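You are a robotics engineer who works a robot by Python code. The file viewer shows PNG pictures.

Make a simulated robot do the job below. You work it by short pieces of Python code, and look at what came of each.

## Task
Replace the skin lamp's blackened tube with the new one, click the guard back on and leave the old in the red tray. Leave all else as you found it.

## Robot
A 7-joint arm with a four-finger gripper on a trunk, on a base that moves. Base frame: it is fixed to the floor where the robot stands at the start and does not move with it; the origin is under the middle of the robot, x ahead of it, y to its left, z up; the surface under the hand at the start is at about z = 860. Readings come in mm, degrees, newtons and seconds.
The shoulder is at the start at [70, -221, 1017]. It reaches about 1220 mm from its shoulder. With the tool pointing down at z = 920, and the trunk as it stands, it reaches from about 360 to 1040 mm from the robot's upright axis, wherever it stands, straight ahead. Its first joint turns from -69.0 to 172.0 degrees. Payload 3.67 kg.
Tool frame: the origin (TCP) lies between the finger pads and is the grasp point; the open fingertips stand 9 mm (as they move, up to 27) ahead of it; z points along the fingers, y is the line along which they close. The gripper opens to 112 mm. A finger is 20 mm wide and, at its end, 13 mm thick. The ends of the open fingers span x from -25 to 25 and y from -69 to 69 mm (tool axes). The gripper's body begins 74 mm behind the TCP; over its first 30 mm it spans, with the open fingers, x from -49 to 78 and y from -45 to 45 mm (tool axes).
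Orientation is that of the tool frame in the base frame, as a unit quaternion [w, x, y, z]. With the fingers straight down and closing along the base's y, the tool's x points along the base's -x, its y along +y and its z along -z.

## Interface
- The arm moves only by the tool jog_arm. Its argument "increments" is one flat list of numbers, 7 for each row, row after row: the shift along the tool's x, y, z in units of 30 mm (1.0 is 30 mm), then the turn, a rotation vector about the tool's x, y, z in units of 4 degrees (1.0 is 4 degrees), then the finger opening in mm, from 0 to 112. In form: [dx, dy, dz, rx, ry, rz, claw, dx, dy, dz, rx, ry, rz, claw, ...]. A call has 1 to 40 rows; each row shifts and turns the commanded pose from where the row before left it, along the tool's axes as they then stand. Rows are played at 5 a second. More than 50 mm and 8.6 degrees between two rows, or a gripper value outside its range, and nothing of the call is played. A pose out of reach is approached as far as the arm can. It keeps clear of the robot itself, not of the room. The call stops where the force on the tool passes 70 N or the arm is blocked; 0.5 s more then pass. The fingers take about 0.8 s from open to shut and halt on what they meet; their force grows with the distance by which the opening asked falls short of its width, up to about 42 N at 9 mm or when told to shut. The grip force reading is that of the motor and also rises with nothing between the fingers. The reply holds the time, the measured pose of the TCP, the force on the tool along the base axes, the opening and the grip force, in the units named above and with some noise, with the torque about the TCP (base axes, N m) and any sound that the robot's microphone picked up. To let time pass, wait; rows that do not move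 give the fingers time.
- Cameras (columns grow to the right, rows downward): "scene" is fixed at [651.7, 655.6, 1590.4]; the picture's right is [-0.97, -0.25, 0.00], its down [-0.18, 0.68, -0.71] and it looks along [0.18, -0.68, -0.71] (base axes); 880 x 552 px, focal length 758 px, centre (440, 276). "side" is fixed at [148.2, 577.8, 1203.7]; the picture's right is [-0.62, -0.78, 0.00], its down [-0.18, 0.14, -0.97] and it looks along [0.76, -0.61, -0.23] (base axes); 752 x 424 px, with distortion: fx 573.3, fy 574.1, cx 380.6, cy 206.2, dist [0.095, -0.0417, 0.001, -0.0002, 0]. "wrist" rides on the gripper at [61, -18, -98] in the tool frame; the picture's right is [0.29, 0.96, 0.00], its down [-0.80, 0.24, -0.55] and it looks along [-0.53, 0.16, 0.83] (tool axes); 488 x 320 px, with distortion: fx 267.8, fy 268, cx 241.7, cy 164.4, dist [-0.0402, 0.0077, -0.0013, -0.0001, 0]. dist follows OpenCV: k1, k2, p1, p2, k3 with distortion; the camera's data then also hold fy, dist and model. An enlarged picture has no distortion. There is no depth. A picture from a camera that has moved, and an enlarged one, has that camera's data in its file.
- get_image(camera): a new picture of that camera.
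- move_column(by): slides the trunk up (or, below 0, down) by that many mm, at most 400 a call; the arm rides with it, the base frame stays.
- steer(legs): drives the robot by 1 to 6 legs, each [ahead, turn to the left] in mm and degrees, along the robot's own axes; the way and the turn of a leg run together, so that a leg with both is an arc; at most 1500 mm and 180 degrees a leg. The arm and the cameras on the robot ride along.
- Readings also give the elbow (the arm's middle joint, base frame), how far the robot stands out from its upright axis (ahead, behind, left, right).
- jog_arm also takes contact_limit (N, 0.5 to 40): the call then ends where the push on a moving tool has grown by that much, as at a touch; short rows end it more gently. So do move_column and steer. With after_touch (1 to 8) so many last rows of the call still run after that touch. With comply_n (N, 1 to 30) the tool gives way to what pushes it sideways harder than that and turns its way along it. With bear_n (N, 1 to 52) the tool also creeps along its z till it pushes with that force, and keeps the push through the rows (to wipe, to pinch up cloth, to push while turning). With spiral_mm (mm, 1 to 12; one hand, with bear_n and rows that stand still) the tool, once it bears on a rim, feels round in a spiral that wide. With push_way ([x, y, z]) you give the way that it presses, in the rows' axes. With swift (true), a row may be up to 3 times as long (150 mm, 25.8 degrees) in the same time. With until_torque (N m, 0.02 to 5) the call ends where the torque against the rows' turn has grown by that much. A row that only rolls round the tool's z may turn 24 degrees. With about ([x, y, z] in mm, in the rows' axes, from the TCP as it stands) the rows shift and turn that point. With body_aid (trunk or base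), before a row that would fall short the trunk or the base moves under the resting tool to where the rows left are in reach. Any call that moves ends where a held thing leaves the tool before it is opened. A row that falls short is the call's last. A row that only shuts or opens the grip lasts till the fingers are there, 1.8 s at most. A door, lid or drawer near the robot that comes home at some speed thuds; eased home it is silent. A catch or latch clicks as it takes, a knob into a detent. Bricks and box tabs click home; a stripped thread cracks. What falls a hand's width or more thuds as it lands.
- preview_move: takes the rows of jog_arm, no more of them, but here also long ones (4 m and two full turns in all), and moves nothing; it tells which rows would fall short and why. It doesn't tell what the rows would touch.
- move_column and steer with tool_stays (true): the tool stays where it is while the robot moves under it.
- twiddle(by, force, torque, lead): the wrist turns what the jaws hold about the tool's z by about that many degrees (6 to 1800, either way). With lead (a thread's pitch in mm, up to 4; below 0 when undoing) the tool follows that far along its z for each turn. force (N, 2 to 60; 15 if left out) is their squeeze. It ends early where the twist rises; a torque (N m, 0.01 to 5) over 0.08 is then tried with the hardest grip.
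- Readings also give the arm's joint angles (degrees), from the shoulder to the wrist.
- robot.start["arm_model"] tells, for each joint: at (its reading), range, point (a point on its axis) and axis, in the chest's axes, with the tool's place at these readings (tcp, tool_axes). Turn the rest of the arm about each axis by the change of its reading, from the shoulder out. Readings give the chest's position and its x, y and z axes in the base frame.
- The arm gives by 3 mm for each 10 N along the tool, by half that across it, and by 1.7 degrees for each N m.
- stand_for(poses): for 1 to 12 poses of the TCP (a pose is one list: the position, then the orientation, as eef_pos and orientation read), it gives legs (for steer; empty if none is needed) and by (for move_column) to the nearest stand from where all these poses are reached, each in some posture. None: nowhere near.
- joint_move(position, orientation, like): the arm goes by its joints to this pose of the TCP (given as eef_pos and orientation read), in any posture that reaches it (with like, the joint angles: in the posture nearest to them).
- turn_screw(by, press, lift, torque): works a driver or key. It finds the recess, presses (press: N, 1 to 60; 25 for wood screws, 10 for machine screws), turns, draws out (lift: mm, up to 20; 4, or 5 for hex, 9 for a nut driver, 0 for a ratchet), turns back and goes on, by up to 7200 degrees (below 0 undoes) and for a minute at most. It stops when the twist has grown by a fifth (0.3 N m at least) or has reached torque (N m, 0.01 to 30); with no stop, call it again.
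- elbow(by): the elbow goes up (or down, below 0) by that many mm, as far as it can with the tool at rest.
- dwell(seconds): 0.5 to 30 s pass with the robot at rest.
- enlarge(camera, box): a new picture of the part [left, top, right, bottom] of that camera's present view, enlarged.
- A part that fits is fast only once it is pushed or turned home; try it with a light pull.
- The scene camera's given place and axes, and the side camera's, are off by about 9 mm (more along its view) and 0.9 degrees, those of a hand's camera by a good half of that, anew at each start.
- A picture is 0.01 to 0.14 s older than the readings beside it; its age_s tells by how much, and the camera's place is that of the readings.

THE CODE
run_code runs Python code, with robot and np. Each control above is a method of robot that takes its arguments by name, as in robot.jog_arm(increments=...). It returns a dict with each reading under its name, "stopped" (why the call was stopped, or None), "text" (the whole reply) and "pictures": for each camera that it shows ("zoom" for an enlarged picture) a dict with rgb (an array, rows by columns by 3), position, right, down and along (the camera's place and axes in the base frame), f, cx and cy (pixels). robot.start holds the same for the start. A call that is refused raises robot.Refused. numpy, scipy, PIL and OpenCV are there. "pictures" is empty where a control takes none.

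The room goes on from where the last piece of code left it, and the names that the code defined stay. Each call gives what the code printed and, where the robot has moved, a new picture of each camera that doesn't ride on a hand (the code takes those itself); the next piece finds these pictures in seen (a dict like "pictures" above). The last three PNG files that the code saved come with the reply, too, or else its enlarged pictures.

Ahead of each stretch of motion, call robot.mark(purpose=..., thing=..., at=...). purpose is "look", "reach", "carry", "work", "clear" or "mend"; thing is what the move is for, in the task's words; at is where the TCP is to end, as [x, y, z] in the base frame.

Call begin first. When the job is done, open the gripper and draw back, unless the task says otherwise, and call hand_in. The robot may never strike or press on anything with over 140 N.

Request:
begin()

```text
The code runs in /workdir/runs/start0.
time_s: 0.0
eef_pos: [659.9, -319.5, 1051.1]
orientation: [0.0, 0.0, 1.0, 0.0]
wrist_force: [1.0, -1.0, -0.4]
torque: [0.01, -0.01, 0.01]
gripper_width: 112.0
grasp_force: 0.0
joint angles: [165.2, 10.7, -2.5, 107.5, -11.5, -57.5, 1.0]
elbow: [236.0, -321.8, 1501.2]
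trunk travel left (down, up): [-465.0, 375.0]
robot x, y, heading: [0.8, 0.0, -0.1]
stands out: [713.0, 280.0, 300.0, 398.0]
chest position: [0.5, -0.4, 1016.9]
chest axes: [[1.0, 0.0, -0.0001], [0.0, 1.0, 0.0004], [0.0001, -0.0004, 1.0]]
at 0 s; pictures: scene, side
```

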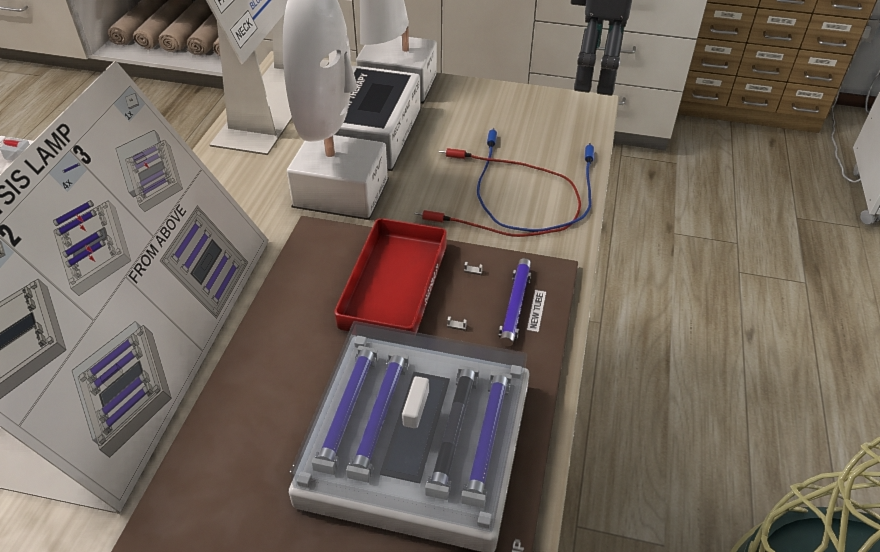

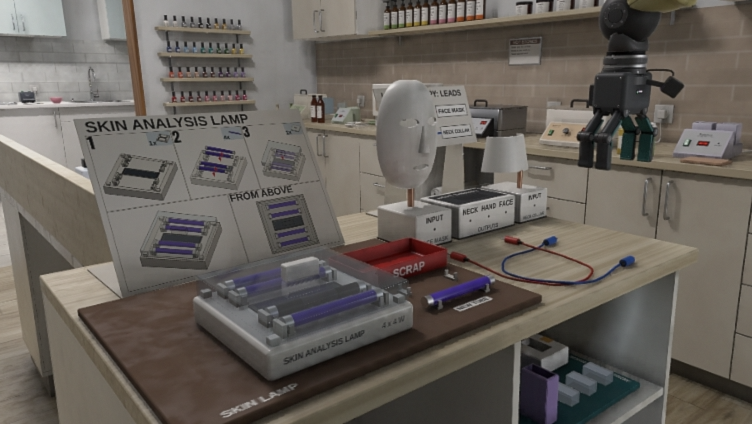

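```python
from PIL import Image
import json
print({k:v for k,v in robot.start.items() if k not in('pictures','text')})
def sv(r,name,key='zoom'):
    p=r['pictures'][key]
    Image.fromarray(p['rgb']).save(name)
    return p
r=robot.enlarge(camera='scene',box=[270,310,550,552]); z1=sv(r,'z1.png'); print({k:v for k,v in z1.items() if k!='rgb'}, z1['rgb'].shape)
r=robot.enlarge(camera='side',box=[180,230,430,390]); z2=sv(r,'z2.png')
r=robot.enlarge(camera='side',box=[70,105,350,300]); z3=sv(r,'z3.png')
```

```text
{'stopped': None, 'time_s': 0.0, 'eef_pos': [659.9, -319.5, 1051.1], 'orientation': [0.0, 0.0, 1.0, 0.0], 'wrist_force': [1.0, -1.0, -0.4], 'torque': [0.01, -0.01, 0.01], 'gripper_width': 112.0, 'grasp_force': 0.0, 'joint angles': [165.2, 10.7, -2.5, 107.5, -11.5, -57.5, 1.0], 'elbow': [236.0, -321.8, 1501.2], 'trunk travel left (down, up)': [-465.0, 375.0], 'robot x, y, heading': [0.8, 0.0, -0.1], 'stands out': [713.0, 280.0, 300.0, 398.0], 'chest position': [0.5, -0.4, 1016.9], 'chest axes': [[1.0, 0.0, -0.0001], [0.0, 1.0, 0.0004], [0.0001, -0.0004, 1.0]], 'arm_model': {'at': [165.15, 10.7, -2.48, 107.51, -11.5, -57.5, 1.01], 'range': [[-66.0, 170.0], [-23.0, 147.0], [-147.0, 147.0], [2.0, 144.0], [-164.0, 164.0], [-115.0, 115.0], [-172.0, 172.0]], 'point': [[69.9, -135.8, 0.1], [69.9, -221.1, 0.2], [109.1, -250.0, 148.4], [235.9, -319.0, 484.5], [384.9, -323.6, 432.2], [660.1, -318.7, 256.9], [660.1, -318.7, 201.9]], 'axis': [[0.0, -1.0, 0.0004], [0.9667, -0.0001, -0.2561], [0.2516, -0.1853, 0.9499], [0.0893, 0.9818, 0.1678], [0.8433, 0.0151, -0.5372], [0.0181, -0.9998, 0.0003], [0.0002, -0.0003, -1.0]], 'slides': [False, False, False, False, False, False, False], 'tcp': [660.2, -318.8, 35.4], 'tool_axes': [[-1.0, -0.0004, -0.0002], [-0.0004, 1.0, -0.0003],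 [0.0002, -0.0003, -1.0]]}}
{'position': array([ 651.7,  655.6, 1590.4]), 'right': array([-0.9684, -0.2496,  0.    ]), 'down': array([-0.1765,  0.6849, -0.7069]), 'along': array([ 0.1764, -0.6846, -0.7073]), 'f': 1729.7, 'cx': 508.4, 'cy': -77.6, 'age_s': 0.11} (552, 880, 3)
at 0 s; pictures: z1.png, z2.png, z3.png
```

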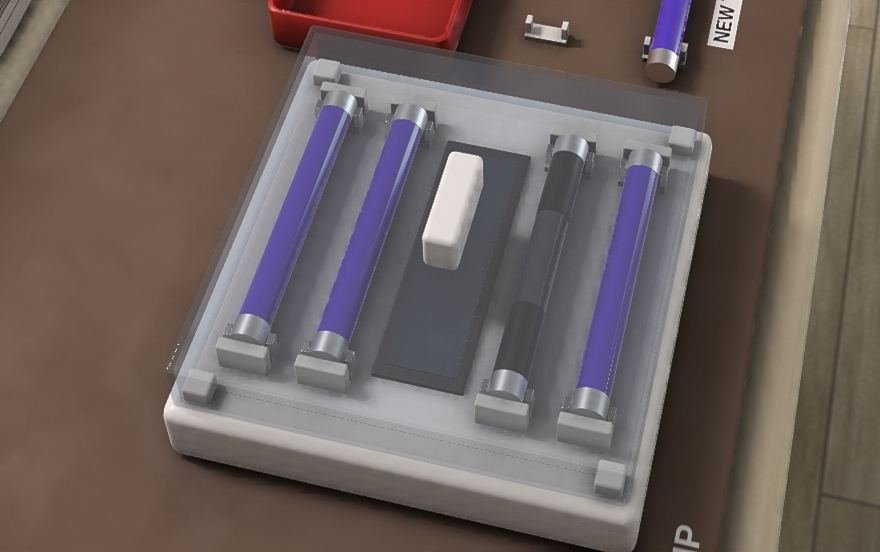

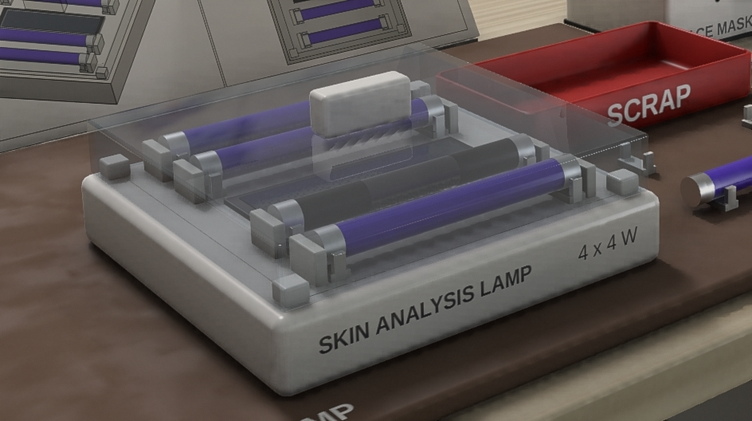

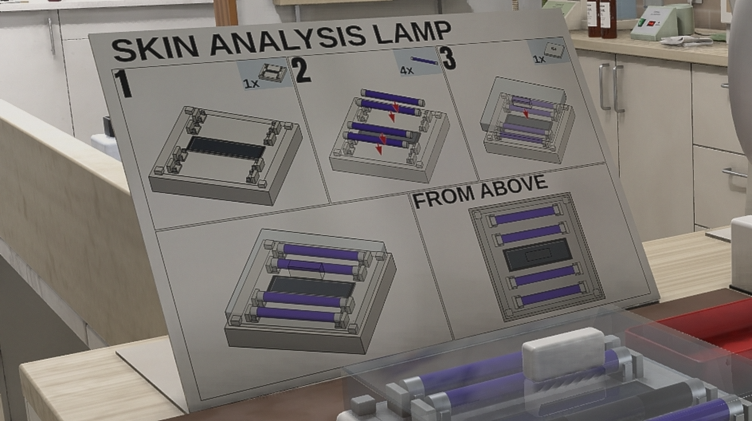

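```python
r=robot.enlarge(camera='scene',box=[420,240,580,360]); z4=sv(r,'z1.png')
r=robot.enlarge(camera='side',box=[400,255,520,325]); z5=sv(r,'z2.png')
r=robot.get_image(camera='wrist'); w0=sv(r,'z3.png','wrist'); print({k:v for k,v in w0.items() if k!='rgb'})
```

```text
{'position': array([ 599.3, -338.3, 1150.4]), 'right': array([-2.878e-01,  9.577e-01,  4.000e-04]), 'down': array([0.7979, 0.2394, 0.5532]), 'along': array([ 0.5298,  0.1596, -0.833 ]), 'f': 267.8, 'cx': 241.7, 'cy': 164.4, 'fy': 268.0, 'dist': array([-0.0402,  0.0077, -0.0013, -0.0001,  0.    ]), 'model': 'radial', 'age_s': 0.11}
at 0 s; pictures: z1.png, z2.png, z3.png
```

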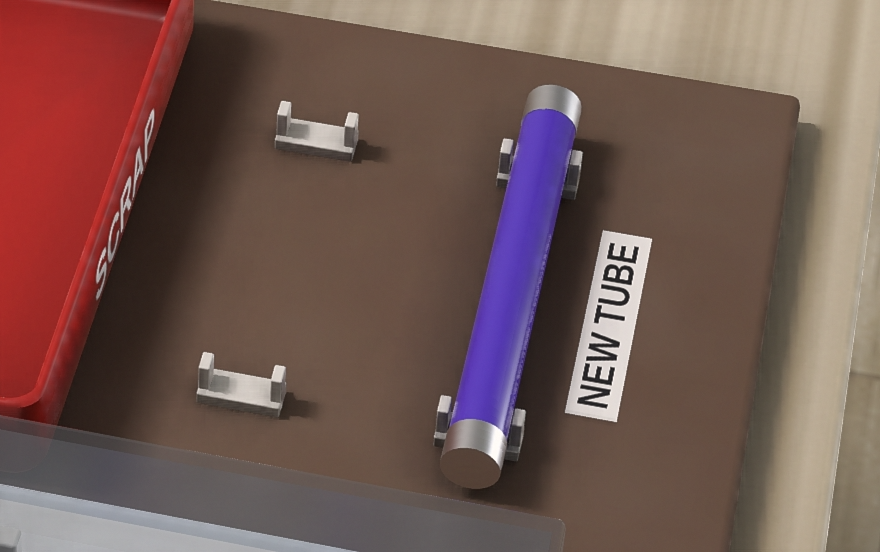

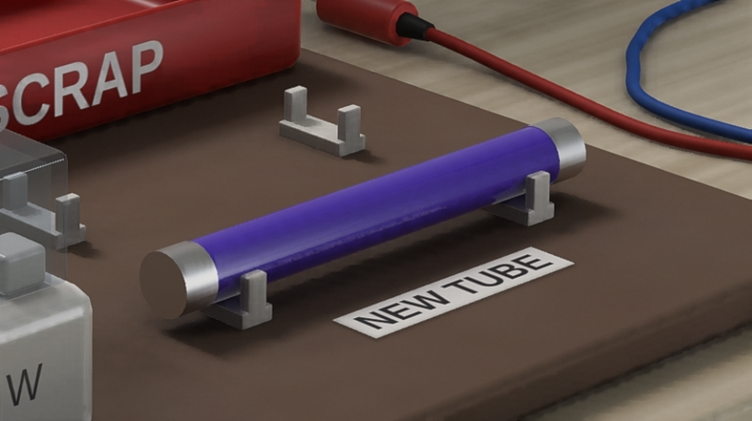

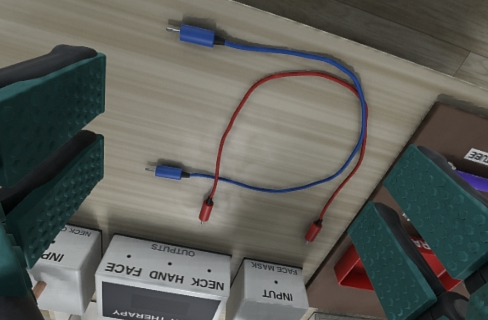

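```python
r=robot.enlarge(camera='scene',box=[390,430,540,540]); z6=sv(r,'z1.png')
r=robot.enlarge(camera='scene',box=[385,345,535,440]); z7=sv(r,'z2.png')
r=robot.enlarge(camera='side',box=[240,250,370,350]); z8=sv(r,'z3.png')
```

```text
at 0 s; pictures: z1.png, z2.png, z3.png
```

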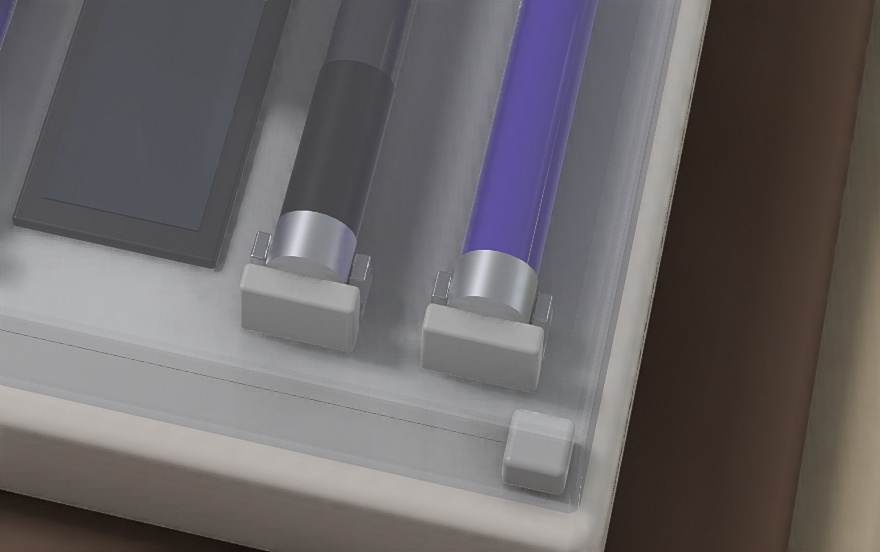

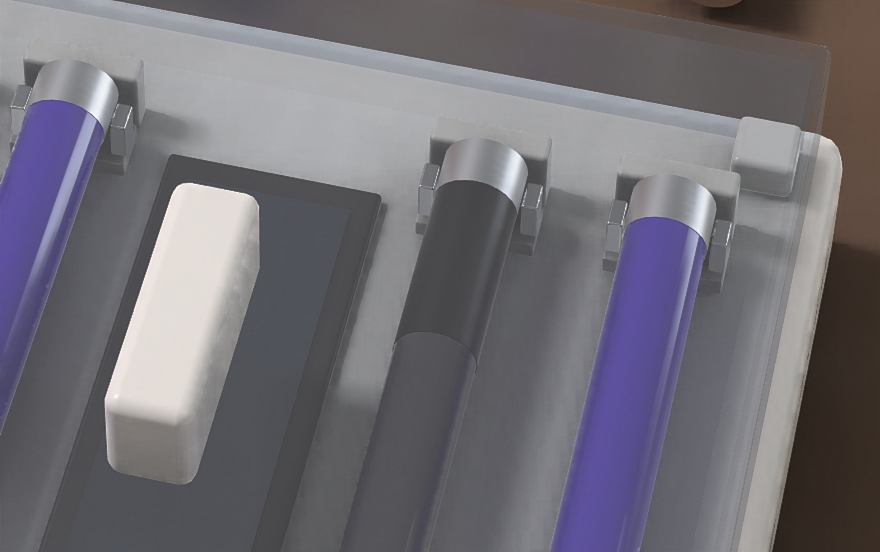

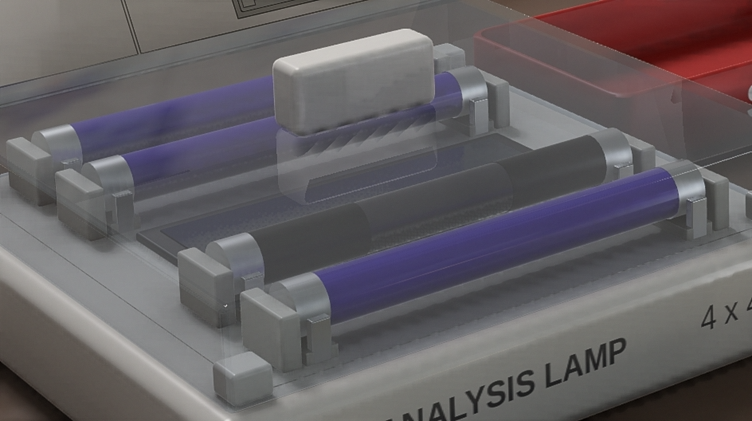

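```python
import cv2
from scipy.spatial.transform import Rotation as Rot
np.set_printoptions(precision=1,suppress=True)
def ray(p,u,v):
    if 'dist' in p and p['dist'] is not None:
        K=np.array([[p['f'],0,p['cx']],[0,p.get('fy',p['f']),p['cy']],[0,0,1]])
        x,y=cv2.undistortPoints(np.array([[[u,v]]],float),K,np.array(p['dist'],float))[0,0]
    else:
        x=(u-p['cx'])/p['f']; y=(v-p['cy'])/p['f']
    d=np.array(p['right'])*x+np.array(p['down'])*y+np.array(p['along'])
    return np.array(p['position'],float),d/np.linalg.norm(d)
def onz(p,u,v,z):
    o,d=ray(p,u,v); return o+d*(z-o[2])/d[2]
def tri(*obs):
    A=np.zeros((3,3));b=np.zeros(3);rs=[ray(*o) for o in obs]
    for o,d in rs:
        M=np.eye(3)-np.outer(d,d);A+=M;b+=M@o
    X=np.linalg.solve(A,b)
    return X,[round(float(np.linalg.norm(np.cross(X-o,d))),1) for o,d in rs]
def proj(p,X):
    X=np.array(X,float)-np.array(p['position'])
    c=np.array([X@np.array(p['right']),X@np.array(p['down']),X@np.array(p['along'])])
    if 'dist' in p and p['dist'] is not None:
        K=np.array([[p['f'],0,p['cx']],[0,p.get('fy',p['f']),p['cy']],[0,0,1]])
        return cv2.projectPoints(c.reshape(1,1,3),np.zeros(3),np.zeros(3),K,np.array(p['dist'],float))[0][0,0]
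    return np.array([p['cx']+p['f']*c[0]/c[2],p['cy']+p['f']*c[1]/c[2]])
pairs={
'newend':((z4,470,467),(z5,162,285)),
'postL':((z4,285,106),(z5,295,90)),
'postR':((z4,352,118),(z5,349,108)),
'lab1':((z4,603,231),(z5,530,247)),
'lab2':((z4,652,238),(z5,574,264)),
'lab3':((z4,617,421),(z5,376,337)),
'lab4':((z4,565,412),(z5,333,320)),
'stud_near':((z6,541,430),(z8,243,362)),
'stud_nearfar':((z7,768,140),(z2,623,174)),
'stud_far':((z1,200,380),(z2,114,159)),
'stop1':((z6,484,326),(z8,269,300)),
'stop2':((z6,301,286),(z8,204,260)),
'handletop':((z7,183,302),(z8,352,48)),
'guardc_far':((z1,313,26),(z2,421,43)),
'guardc_nf':((z7,830,47),(z2,648,135)),
}
for k,v in pairs.items(): print(k,*tri(*v))
r=robot.enlarge(camera='scene',box=[540,0,660,110]); z9=sv(r,'z1.png')
r=robot.enlarge(camera='side',box=[550,60,700,185]); z10=sv(r,'z2.png')
r=robot.enlarge(camera='scene',box=[300,200,500,345]); z11=sv(r,'z3.png')
```

```text
newend [720.9  46.3 875.4] [5.7, 5.7]
postL [800.1 -77.2 875.5] [6.0, 6.0]
postR [779.6 -77.3 875.7] [6.3, 6.3]
lab1 [701.  -62.6 863.2] [6.7, 6.7]
lab2 [686.8 -63.3 863.1] [6.5, 6.5]
lab3 [685.7   9.4 863.5] [6.2, 6.2]
lab4 [700.2   9.2 863. ] [6.2, 6.2]
stud_near [697.2 299.2 910. ] [3.1, 3.1]
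stud_nearfar [699.1 112.8 909.7] [5.3, 5.3]
stud_far [881.7 302.8 909.8] [3.2, 3.2]
stop1 [711.7 283.8 917.9] [4.0, 4.0]
stop2 [748.4 284.5 917.7] [3.8, 3.8]
handletop [789.8 210.2 954.7] [4.8, 4.8]
guardc_far [893.2 107.4 930.8] [5.5, 5.5]
guardc_nf [689.9 104.4 931.1] [5.4, 5.4]
at 0 s; pictures: z1.png, z2.png, z3.png
```

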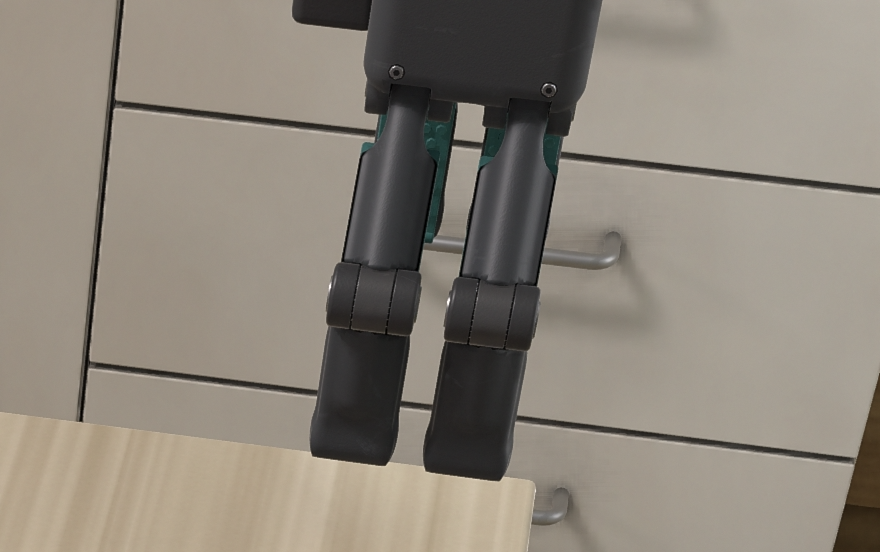

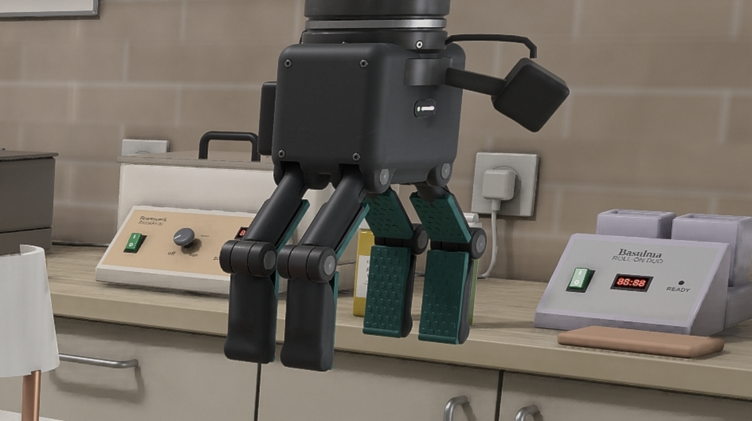

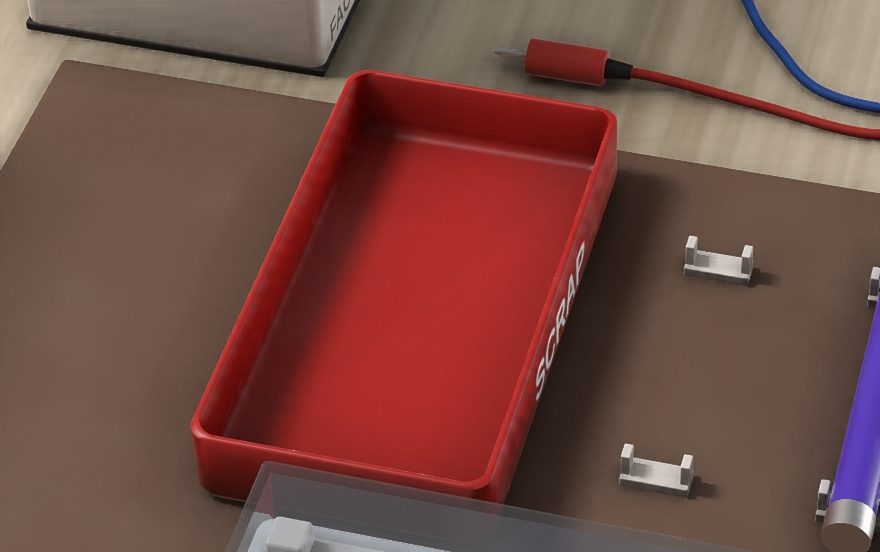

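```python
S0=robot.get_image(camera='scene')['pictures']['scene']; D0=robot.get_image(camera='side')['pictures']['side']
def projN(p,X):
    X=X-np.array(p['position'])
    c=np.stack([X@np.array(p['right']),X@np.array(p['down']),X@np.array(p['along'])],-1)
    x=c[...,0]/c[...,2];y=c[...,1]/c[...,2]
    if p.get('dist') is not None:
        k1,k2,p1,p2,k3=p['dist'];r2=x*x+y*y;g=1+k1*r2+k2*r2*r2+k3*r2**3
        bad=r2>2.0
        x,y=x*g+2*p1*x*y+p2*(r2+2*x*x),y*g+p1*(r2+2*y*y)+2*p2*x*y
        x=np.where(bad,1e3,x)
    x=np.where(c[...,2]<=0,1e3,x)
    return p['cx']+p['f']*x,p['cy']+p.get('fy',p['f'])*y
def ortho(p,z,x0,x1,y0,y1,s=1.0,grid=100):
    xs=np.arange(x1,x0,-1/s);ys=np.arange(y1,y0,-1/s)
    X,Y=np.meshgrid(xs,ys,indexing='ij')
    u,v=projN(p,np.stack([X,Y,np.full_like(X,z)],-1))
    im=cv2.remap(np.ascontiguousarray(p['rgb']),u.astype('f4'),v.astype('f4'),cv2.INTER_CUBIC)
    if grid:
        for x in range(int(np.ceil(x0/grid)*grid),int(x1),grid):
            r=int((x1-x)*s);cv2.line(im,(0,r),(im.shape[1],r),(0,255,255),1);cv2.putText(im,str(x),(2,r-2),0,0.4,(255,255,0))
        for y in range(int(np.ceil(y0/grid)*grid),int(y1),grid):
            c=int((y1-y)*s);cv2.line(im,(c,0),(c,im.shape[0]),(0,255,255),1);cv2.putText(im,str(y),(c+2,12),0,0.4,(255,255,0))
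    return im
Image.fromarray(ortho(S0,862,500,1300,-700,650,0.9)).save('z1.png')
Image.fromarray(ortho(D0,862,500,1300,-700,650,0.9)).save('z2.png')
Image.fromarray(ortho(w0,862,500,1300,-700,650,0.9)).save('z3.png')
```

```text
at 0 s; pictures: z1.png, z2.png, z3.png
```

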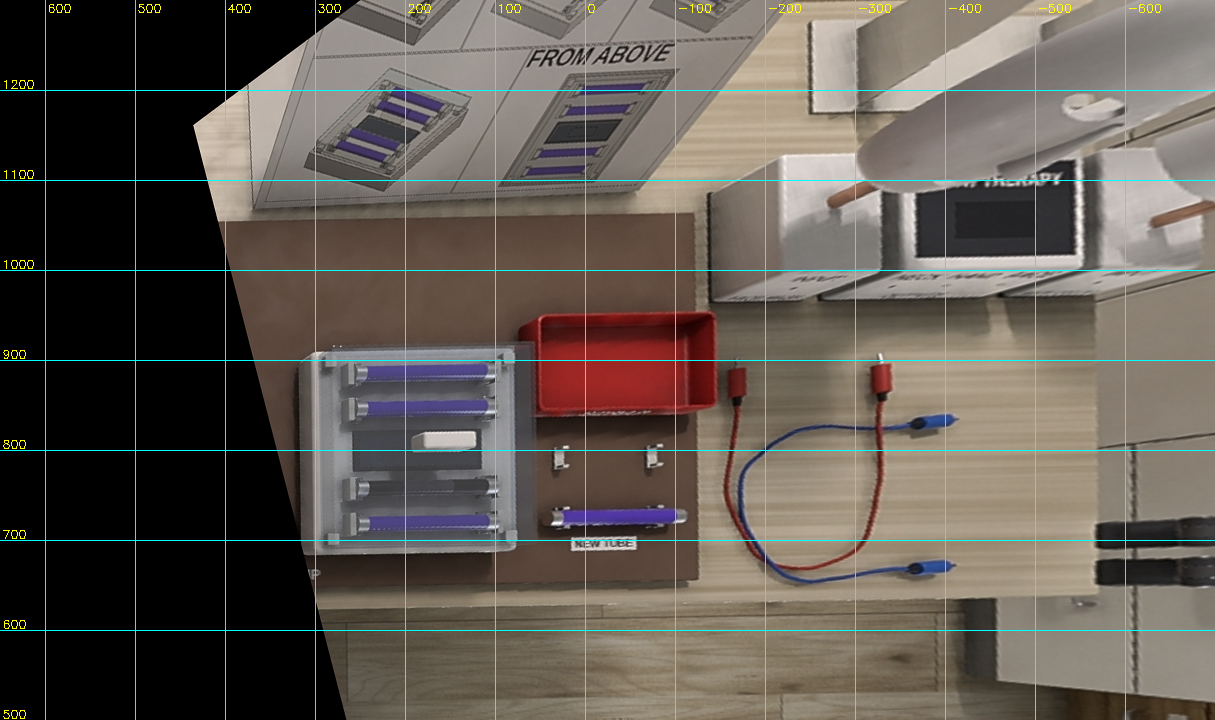

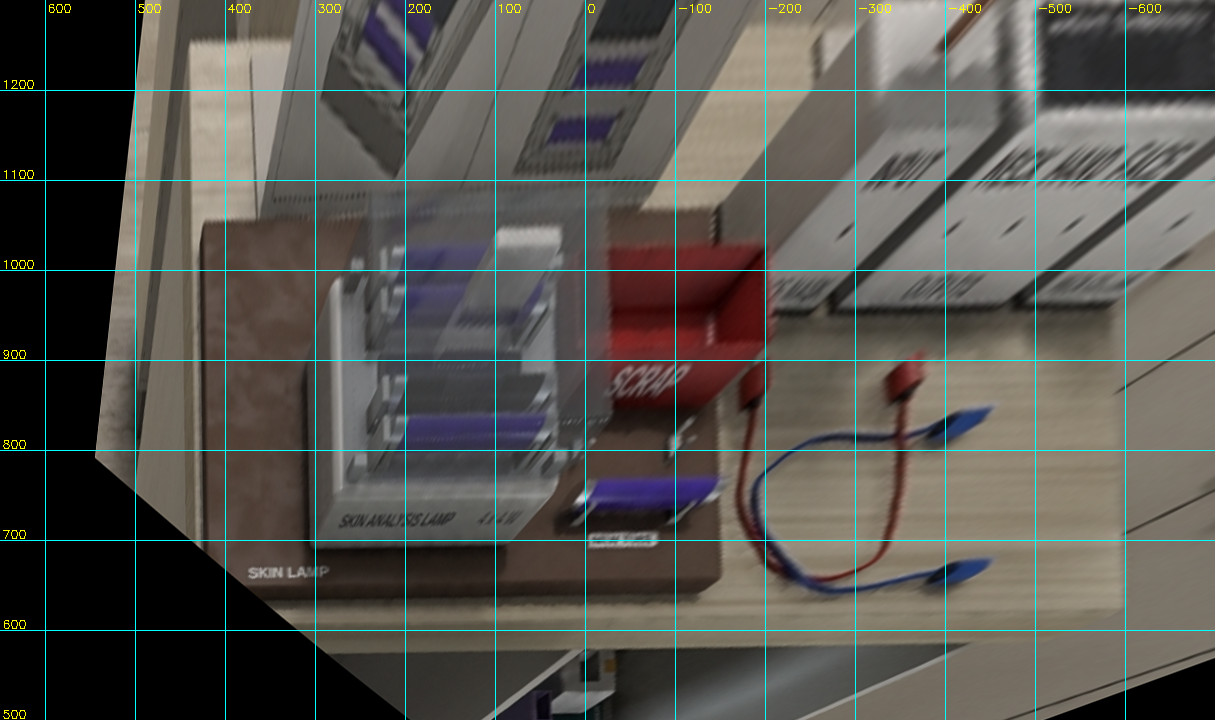

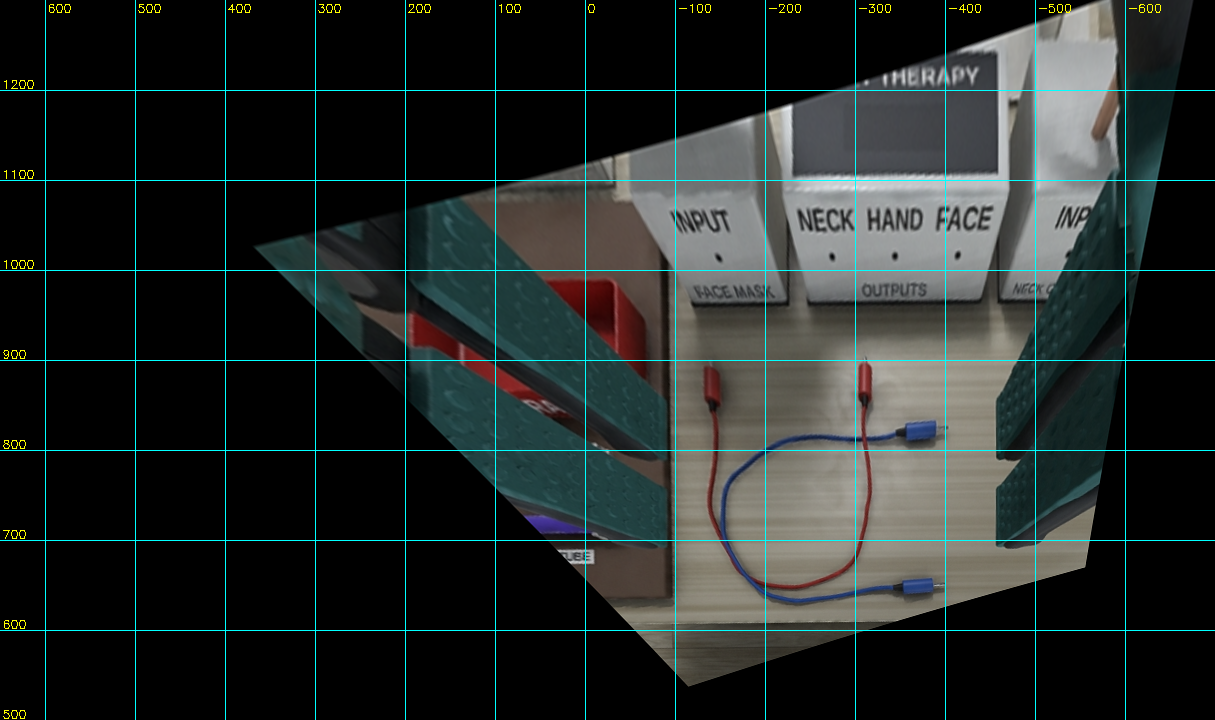

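```python
r=robot.enlarge(camera='scene',box=[360,70,640,275]); a1=sv(r,'z1.png')
r=robot.enlarge(camera='side',box=[435,200,705,320]); a2=sv(r,'z2.png')
r=robot.enlarge(camera='wrist',box=[130,0,370,250]); a3=sv(r,'z3.png'); print(a3['rgb'].shape,{k:v for k,v in a3.items() if k!='rgb'})
```

```text
(321, 488, 3) {'position': array([ 599.3, -338.3, 1150.4]), 'right': array([-0.3,  1. ,  0. ]), 'down': array([0.8, 0.2, 0.6]), 'along': array([ 0.5,  0.2, -0.8]), 'f': 338.0, 'cx': 233.1, 'cy': 211.3, 'age_s': 0.11}
at 0 s; pictures: z1.png, z2.png, z3.png
```

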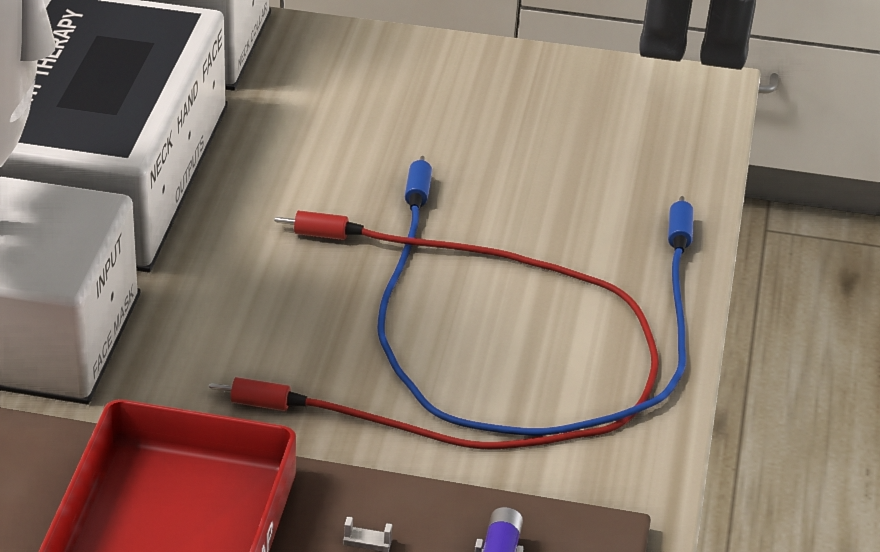

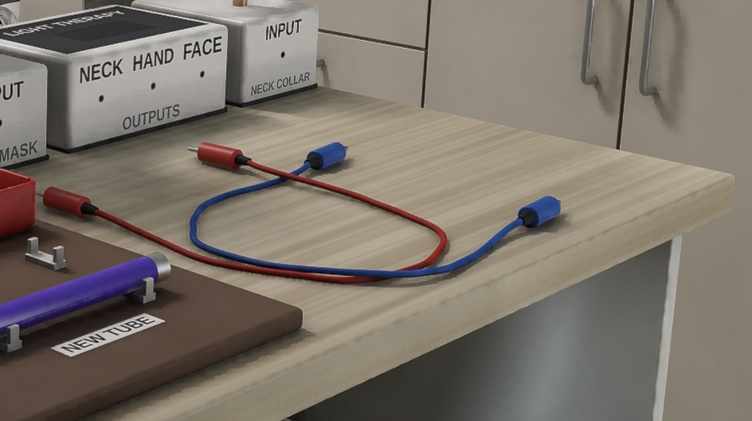

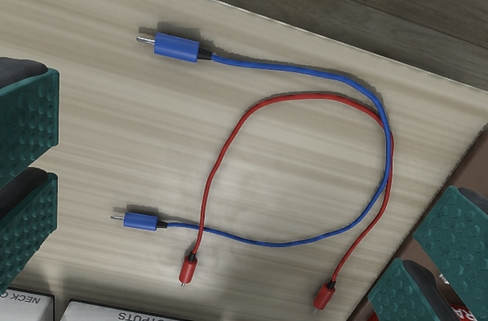

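```python
def zoom(cam,box,name,up=2):
    p=robot.enlarge(camera=cam,box=box)['pictures']['zoom']
    if up!=1:
        p=dict(p); p['rgb']=cv2.resize(p['rgb'],None,fx=up,fy=up,interpolation=cv2.INTER_CUBIC)
        p['f']*=up; p['cx']=(p['cx']+.5)*up-.5; p['cy']=(p['cy']+.5)*up-.5
    Image.fromarray(p['rgb']).save(name); return p
a4=zoom('wrist',[110,150,350,310],'z1.png')
a5=zoom('wrist',[340,70,488,200],'z2.png')
a6=zoom('wrist',[20,0,260,200],'z3.png')
```

```text
at 0 s; pictures: z1.png, z2.png, z3.png
```

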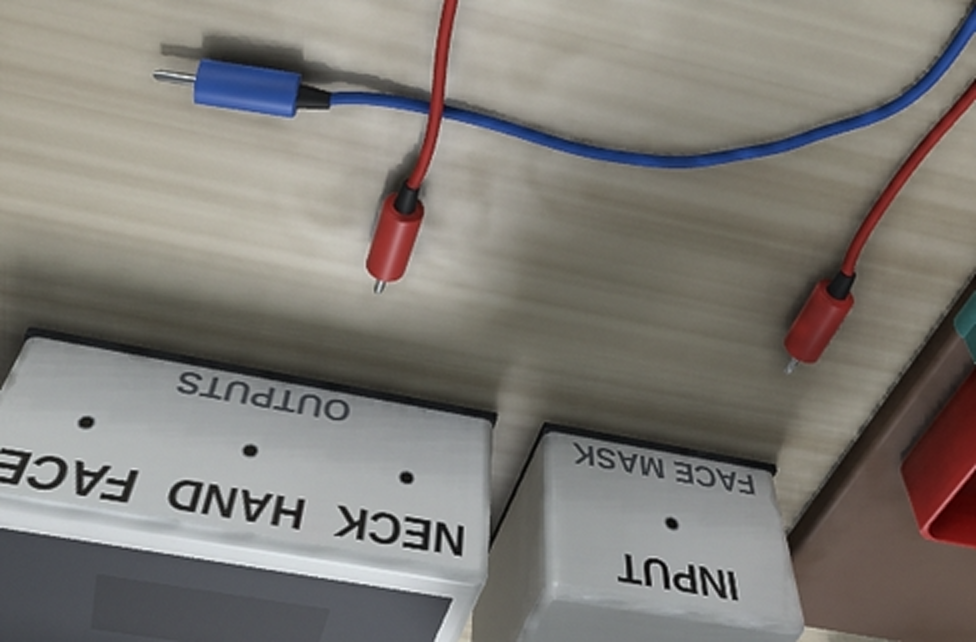

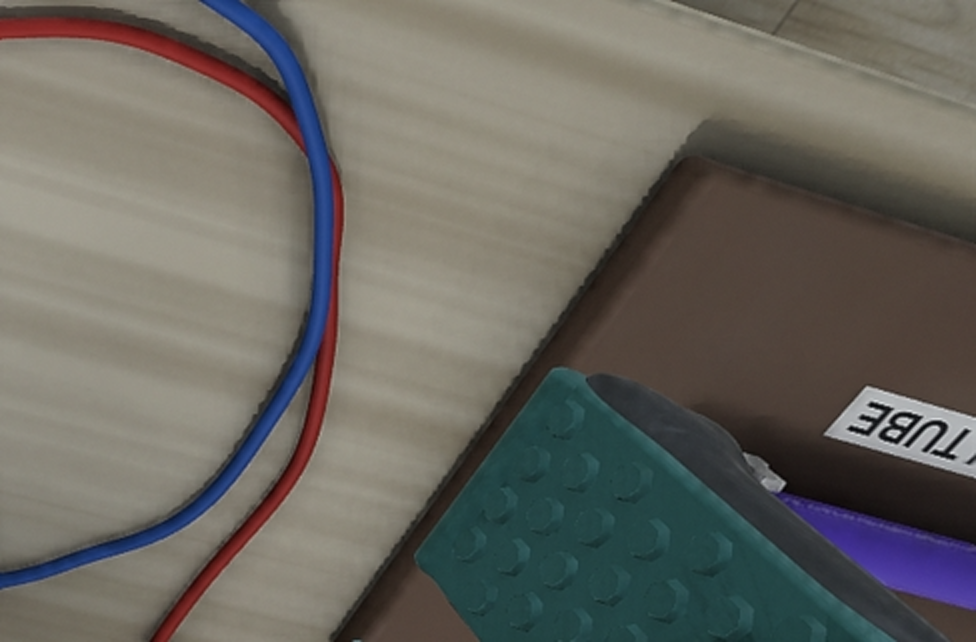

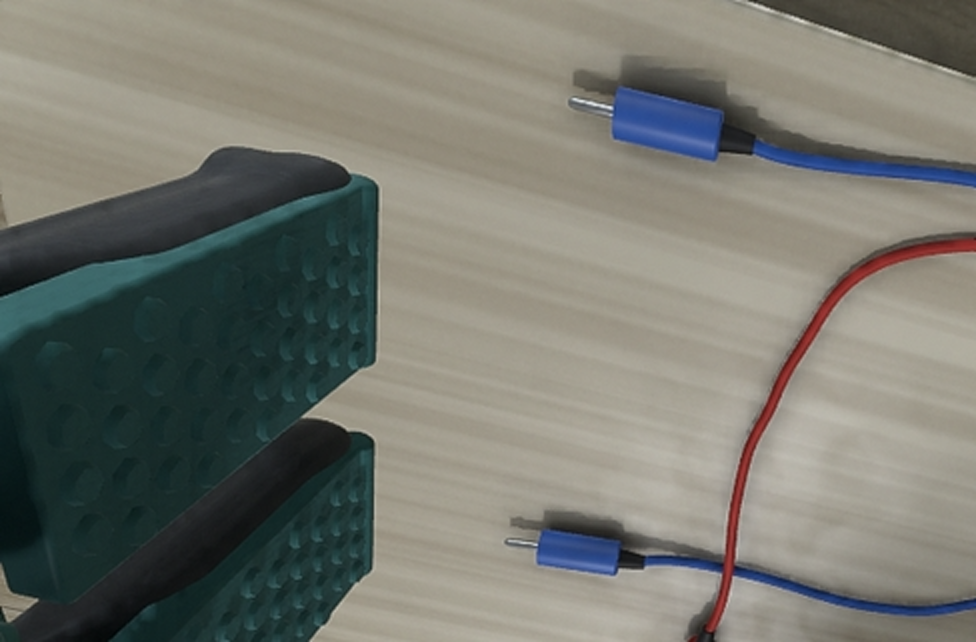

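```python
from scipy.optimize import least_squares
def Rq(q): return Rot.from_quat([q[1],q[2],q[3],q[0]]).as_matrix()
def camname(p):
    if np.linalg.norm(np.array(p['position'])-[651.7,655.6,1590.4])<1: return 0
    if np.linalg.norm(np.array(p['position'])-[148.2,577.8,1203.7])<1: return 1
    return 2
CP=np.zeros((3,6))
def cor(p,cp=None):
    cp=CP if cp is None else cp
    c=cp[camname(p)]
    R=np.stack([p['right'],p['down'],p['along']],1).astype(float)
    q=dict(p); q['position']=np.array(p['position'])+R@c[:3]
    R2=R@Rot.from_rotvec(np.radians(c[3:])).as_matrix()
    q['right'],q['down'],q['along']=R2.T
    return q
L={k:list(v) for k,v in pairs.items()}
L['lab1'].append((a5,824,435)); L['lab2'].append((a5,867,386))
L['sock_mask']=[(a1,112,296),(a4,671,523)]
L['sock_neck']=[(a1,164,189),(a2,101,98),(a4,406,477)]
L['sock_hand']=[(a1,188,136),(a2,153,86),(a4,250,450)]
L['sock_face']=[(a1,210,88),(a2,202.5,74),(a4,86,422)]
L['red1']=[(a1,363,230),(a2,249,162),(a4,411,187)]
L['red1tip']=[(a1,275,220),(a2,188,148),(a4,378,292)]
L['red2']=[(a1,306,401),(a2,96,211),(a4,846,273)]
L['blue1']=[(a1,416,206),(a2,307,164),(a4,331,99),(a6,645,561)]
L['blue2']=[(a1,679,248),(a2,521,221),(a6,755,146)]
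L['tabcorner']=[(a1,758,70),(a2,734,175)]
P0=np.array(robot.start['eef_pos']);R0=Rq(robot.start['orientation'])
K=[] # known: (pic,u,v,X,sigma_mm)
for p,u,v,t,s in [(a6,378,181,(25,-56,9),.7),(a6,376,364,(5,-56,9),.7),(a6,373,437,(-5,-56,9),.7),(a6,371,572,(-25,-56,9),.7),(a5,553,368,(25,56,9),.7),(a5,415,556,(5,56,9),.7),
   (z10,363,333,(-25,-56,9),1),(z10,400,337,(-5,-56,9),1),(z10,418,339,(5,-56,9),1),(z10,457,344,(25,-56,9),1),(z9,406,468,(0,68,8),1.5)]:
    K.append((p,u,v,P0+R0@np.array(t,float),s))
L['screw1']=[(z9,396,72),(z10,282,153)];L['screw2']=[(z9,548,90),(z10,356,156)]
SAMEZ=[['lab1','lab2','lab3','lab4'],['stud_near','stud_nearfar','stud_far'],['sock_neck','sock_hand','sock_face'],['guardc_far','guardc_nf']]
def BA(verbose=True):
    global CP,X
    names=list(L); X0=np.array([tri(*[(cor(p),u,v) for p,u,v in L[n]])[0] for n in names])
    def res(x,rep=False):
        cp=x[:18].reshape(3,6);Xs=x[18:].reshape(-1,3);out=[]
        sg=np.array([[5,5,8,.55,.55,.55],[5,5,8,.55,.55,.55],[3,3,4,.33,.33,.33]])
        out+=list((cp/sg).ravel());cache={}
        def C(p):
            if id(p) not in cache: cache[id(p)]=cor(p,cp)
            return cache[id(p)]
        def err(p,u,v,Xp):
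            q=C(p);d=(Xp-q['position'])@q['along'];uu,vv=projN(q,Xp)
            return np.array([uu-u,vv-v])/q['f']*d
        for n,Xp in zip(names,Xs):
            es=[err(p,u,v,Xp) for p,u,v in L[n]]
            for e in es: out+=list(e/0.45)
            if rep: print(n,Xp,[round(float(np.linalg.norm(e)),1) for e in es])
        for p,u,v,Xp,s in K:
            e=err(p,u,v,Xp);out+=list(e/s)
            if rep: print('K',camname(p),e)
        for g in SAMEZ:
            zs=np.array([Xs[names.index(n),2] for n in g]);out+=list((zs-zs.mean())/0.4)
        return np.array(out)
    s=least_squares(res,np.r_[CP.ravel(),X0.ravel()],loss='soft_l1',f_scale=2)
    CP=s.x[:18].reshape(3,6);X=dict(zip(names,s.x[18:].reshape(-1,3)))
    if verbose: res(s.x,True)
    print(np.round(CP,2).tolist(),s.cost)
BA()
```

```text
newend [708.2  63.3 881.8] [0.0, 0.0]
postL [784.8 -56.5 882.1] [0.4, 0.4]
postR [764.9 -56.5 882.2] [0.1, 0.1]
lab1 [688.1 -41.5 870.3] [0.2, 0.2, 0.0]
lab2 [674.2 -41.9 870.4] [0.1, 0.0, 0.1]
lab3 [673.5  27.9 870.4] [0.2, 0.3]
lab4 [687.5  28.  870.3] [0.3, 0.2]
stud_near [686.3 308.  914.5] [0.4, 0.4]
stud_nearfar [687.4 127.1 914.5] [0.1, 0.2]
stud_far [867.6 310.7 914.3] [0.5, 0.5]
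stop1 [700.5 292.8 922.2] [0.3, 0.3]
stop2 [736.7 293.2 921.8] [0.1, 0.1]
handletop [777.3 220.2 957.6] [0.4, 0.4]
guardc_far [877.6 120.6 935. ] [0.4, 0.4]
guardc_nf [678.6 118.6 935.2] [0.0, 0.1]
sock_mask [ 945.9 -183.7  894.1] [0.2, 0.2]
sock_neck [ 946.8 -286.9  893.8] [0.5, 0.4, 0.1]
sock_hand [ 947.9 -343.9  893.4] [0.1, 0.1, 0.1]
sock_face [ 949.1 -401.1  893.1] [1.8, 0.9, 0.1]
red1 [ 833.4 -313.5  866.7] [0.4, 0.3, 0.5]
red1tip [ 886.8 -313.4  864.5] [0.3, 0.2, 0.2]
red2 [ 830.7 -158.2  864.8] [0.2, 0.2, 0.1]
blue1 [ 807.7 -345.2  865.2] [1.0, 1.0, 0.1, 0.2]
blue2 [ 650.  -342.2  865.9] [0.5, 0.6, 0.4]
tabcorner [ 620.1 -562.9  857.7] [0.5, 0.5]
screw1 [ 679.3 -277.9 1138.8] [0.1, 0.1]
screw2 [ 641.3 -277.4 1139. ] [0.1, 0.1]
K 2 [0.  0.1]
K 2 [-0.  -0.1]
K 2 [0.2 0.3]
K 2 [ 0.2 -0.4]
K 2 [ 0.  -0.2]
K 2 [-0.5  0.3]
K 1 [ 0.3 -0.1]
K 1 [0.  0.1]
K 1 [0.4 0.2]
K 1 [-0. -0.]
K 0 [0.  0.2]
[[4.33, 1.55, 2.02, -0.27, 0.55, 0.18], [-3.58, 6.91, 6.65, 0.05, -0.22, 0.42], [-3.2, -5.74, 20.06, 0.08, 0.03, 0.07]] 37.6117813782429
at 0 s; pictures: none, as the robot has not moved
```

```python
for p,u,v,Xp,s in K[:6]:
    o,d=ray(p,u,v); o=R0.T@(o-P0); d=R0.T@d; t=R0.T@(Xp-P0)
    print(t,'at y',o+d*(t[1]-o[1])/d[1],'at z',o+d*(t[2]-o[2])/d[2], 'cam',o)
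im=cv2.resize(w0['rgb'],None,fx=2,fy=2,interpolation=cv2.INTER_CUBIC)
for x in(-25,-5,5,25):
    for y in(-56,56):
        u,v=proj(w0,P0+R0@np.array([x,y,9.]));cv2.circle(im,(int(u*2+.5),int(v*2+.5)),3,(255,255,0),-1)
Image.fromarray(im).save('z1.png')
a7=zoom('side',[570,115,660,175],'z2.png',1)
```

```text
[ 25. -56.   9.] at y [ 30.9 -56.   -8.1] at z [ 25.4 -63.    9. ] cam [ 60.6 -18.8 -99.3]
[  5. -56.   9.] at y [ 10.  -56.   -7.9] at z [  0.6 -62.9   9. ] cam [ 60.6 -18.8 -99.3]
[ -5. -56.   9.] at y [  0.3 -56.   -8.4] at z [-11.2 -63.1   9. ] cam [ 60.6 -18.8 -99.3]
[-25. -56.   9.] at y [-21.  -56.   -8.5] at z [-36.8 -63.2   9. ] cam [ 60.6 -18.8 -99.3]
[25. 56.  9.] at y [ 32.2  56.  -12.4] at z [25.2 74.4  9. ] cam [ 60.6 -18.8 -99.3]
[ 5. 56.  9.] at y [ 13.2  56.  -12.6] at z [ 1.4 74.7  9. ] cam [ 60.6 -18.8 -99.3]
at 0 s; pictures: z1.png, z2.png
```

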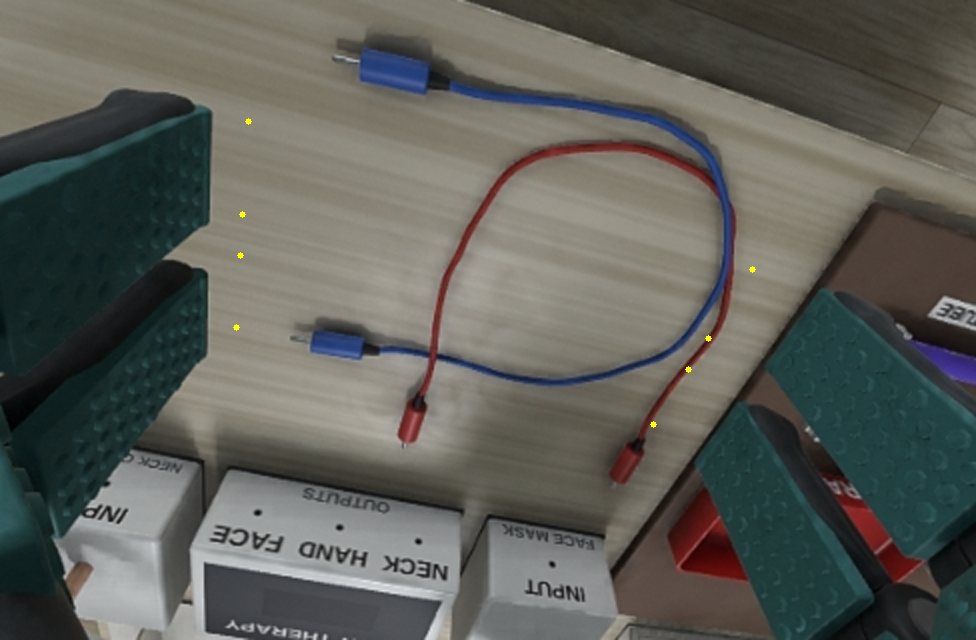

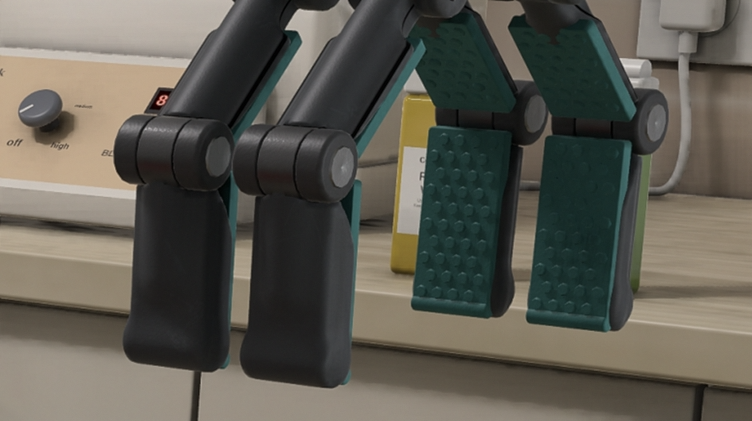

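```python
Image.fromarray(ortho(cor(S0),870,560,1260,-620,500,1.1,50)).save('z1.png')
Image.fromarray(ortho(cor(D0),870,560,1260,-620,500,1.1,50)).save('z2.png')
a8=zoom('side',[20,230,330,424],'z3.png',1)
```

```text
at 0 s; pictures: z1.png, z2.png, z3.png
```

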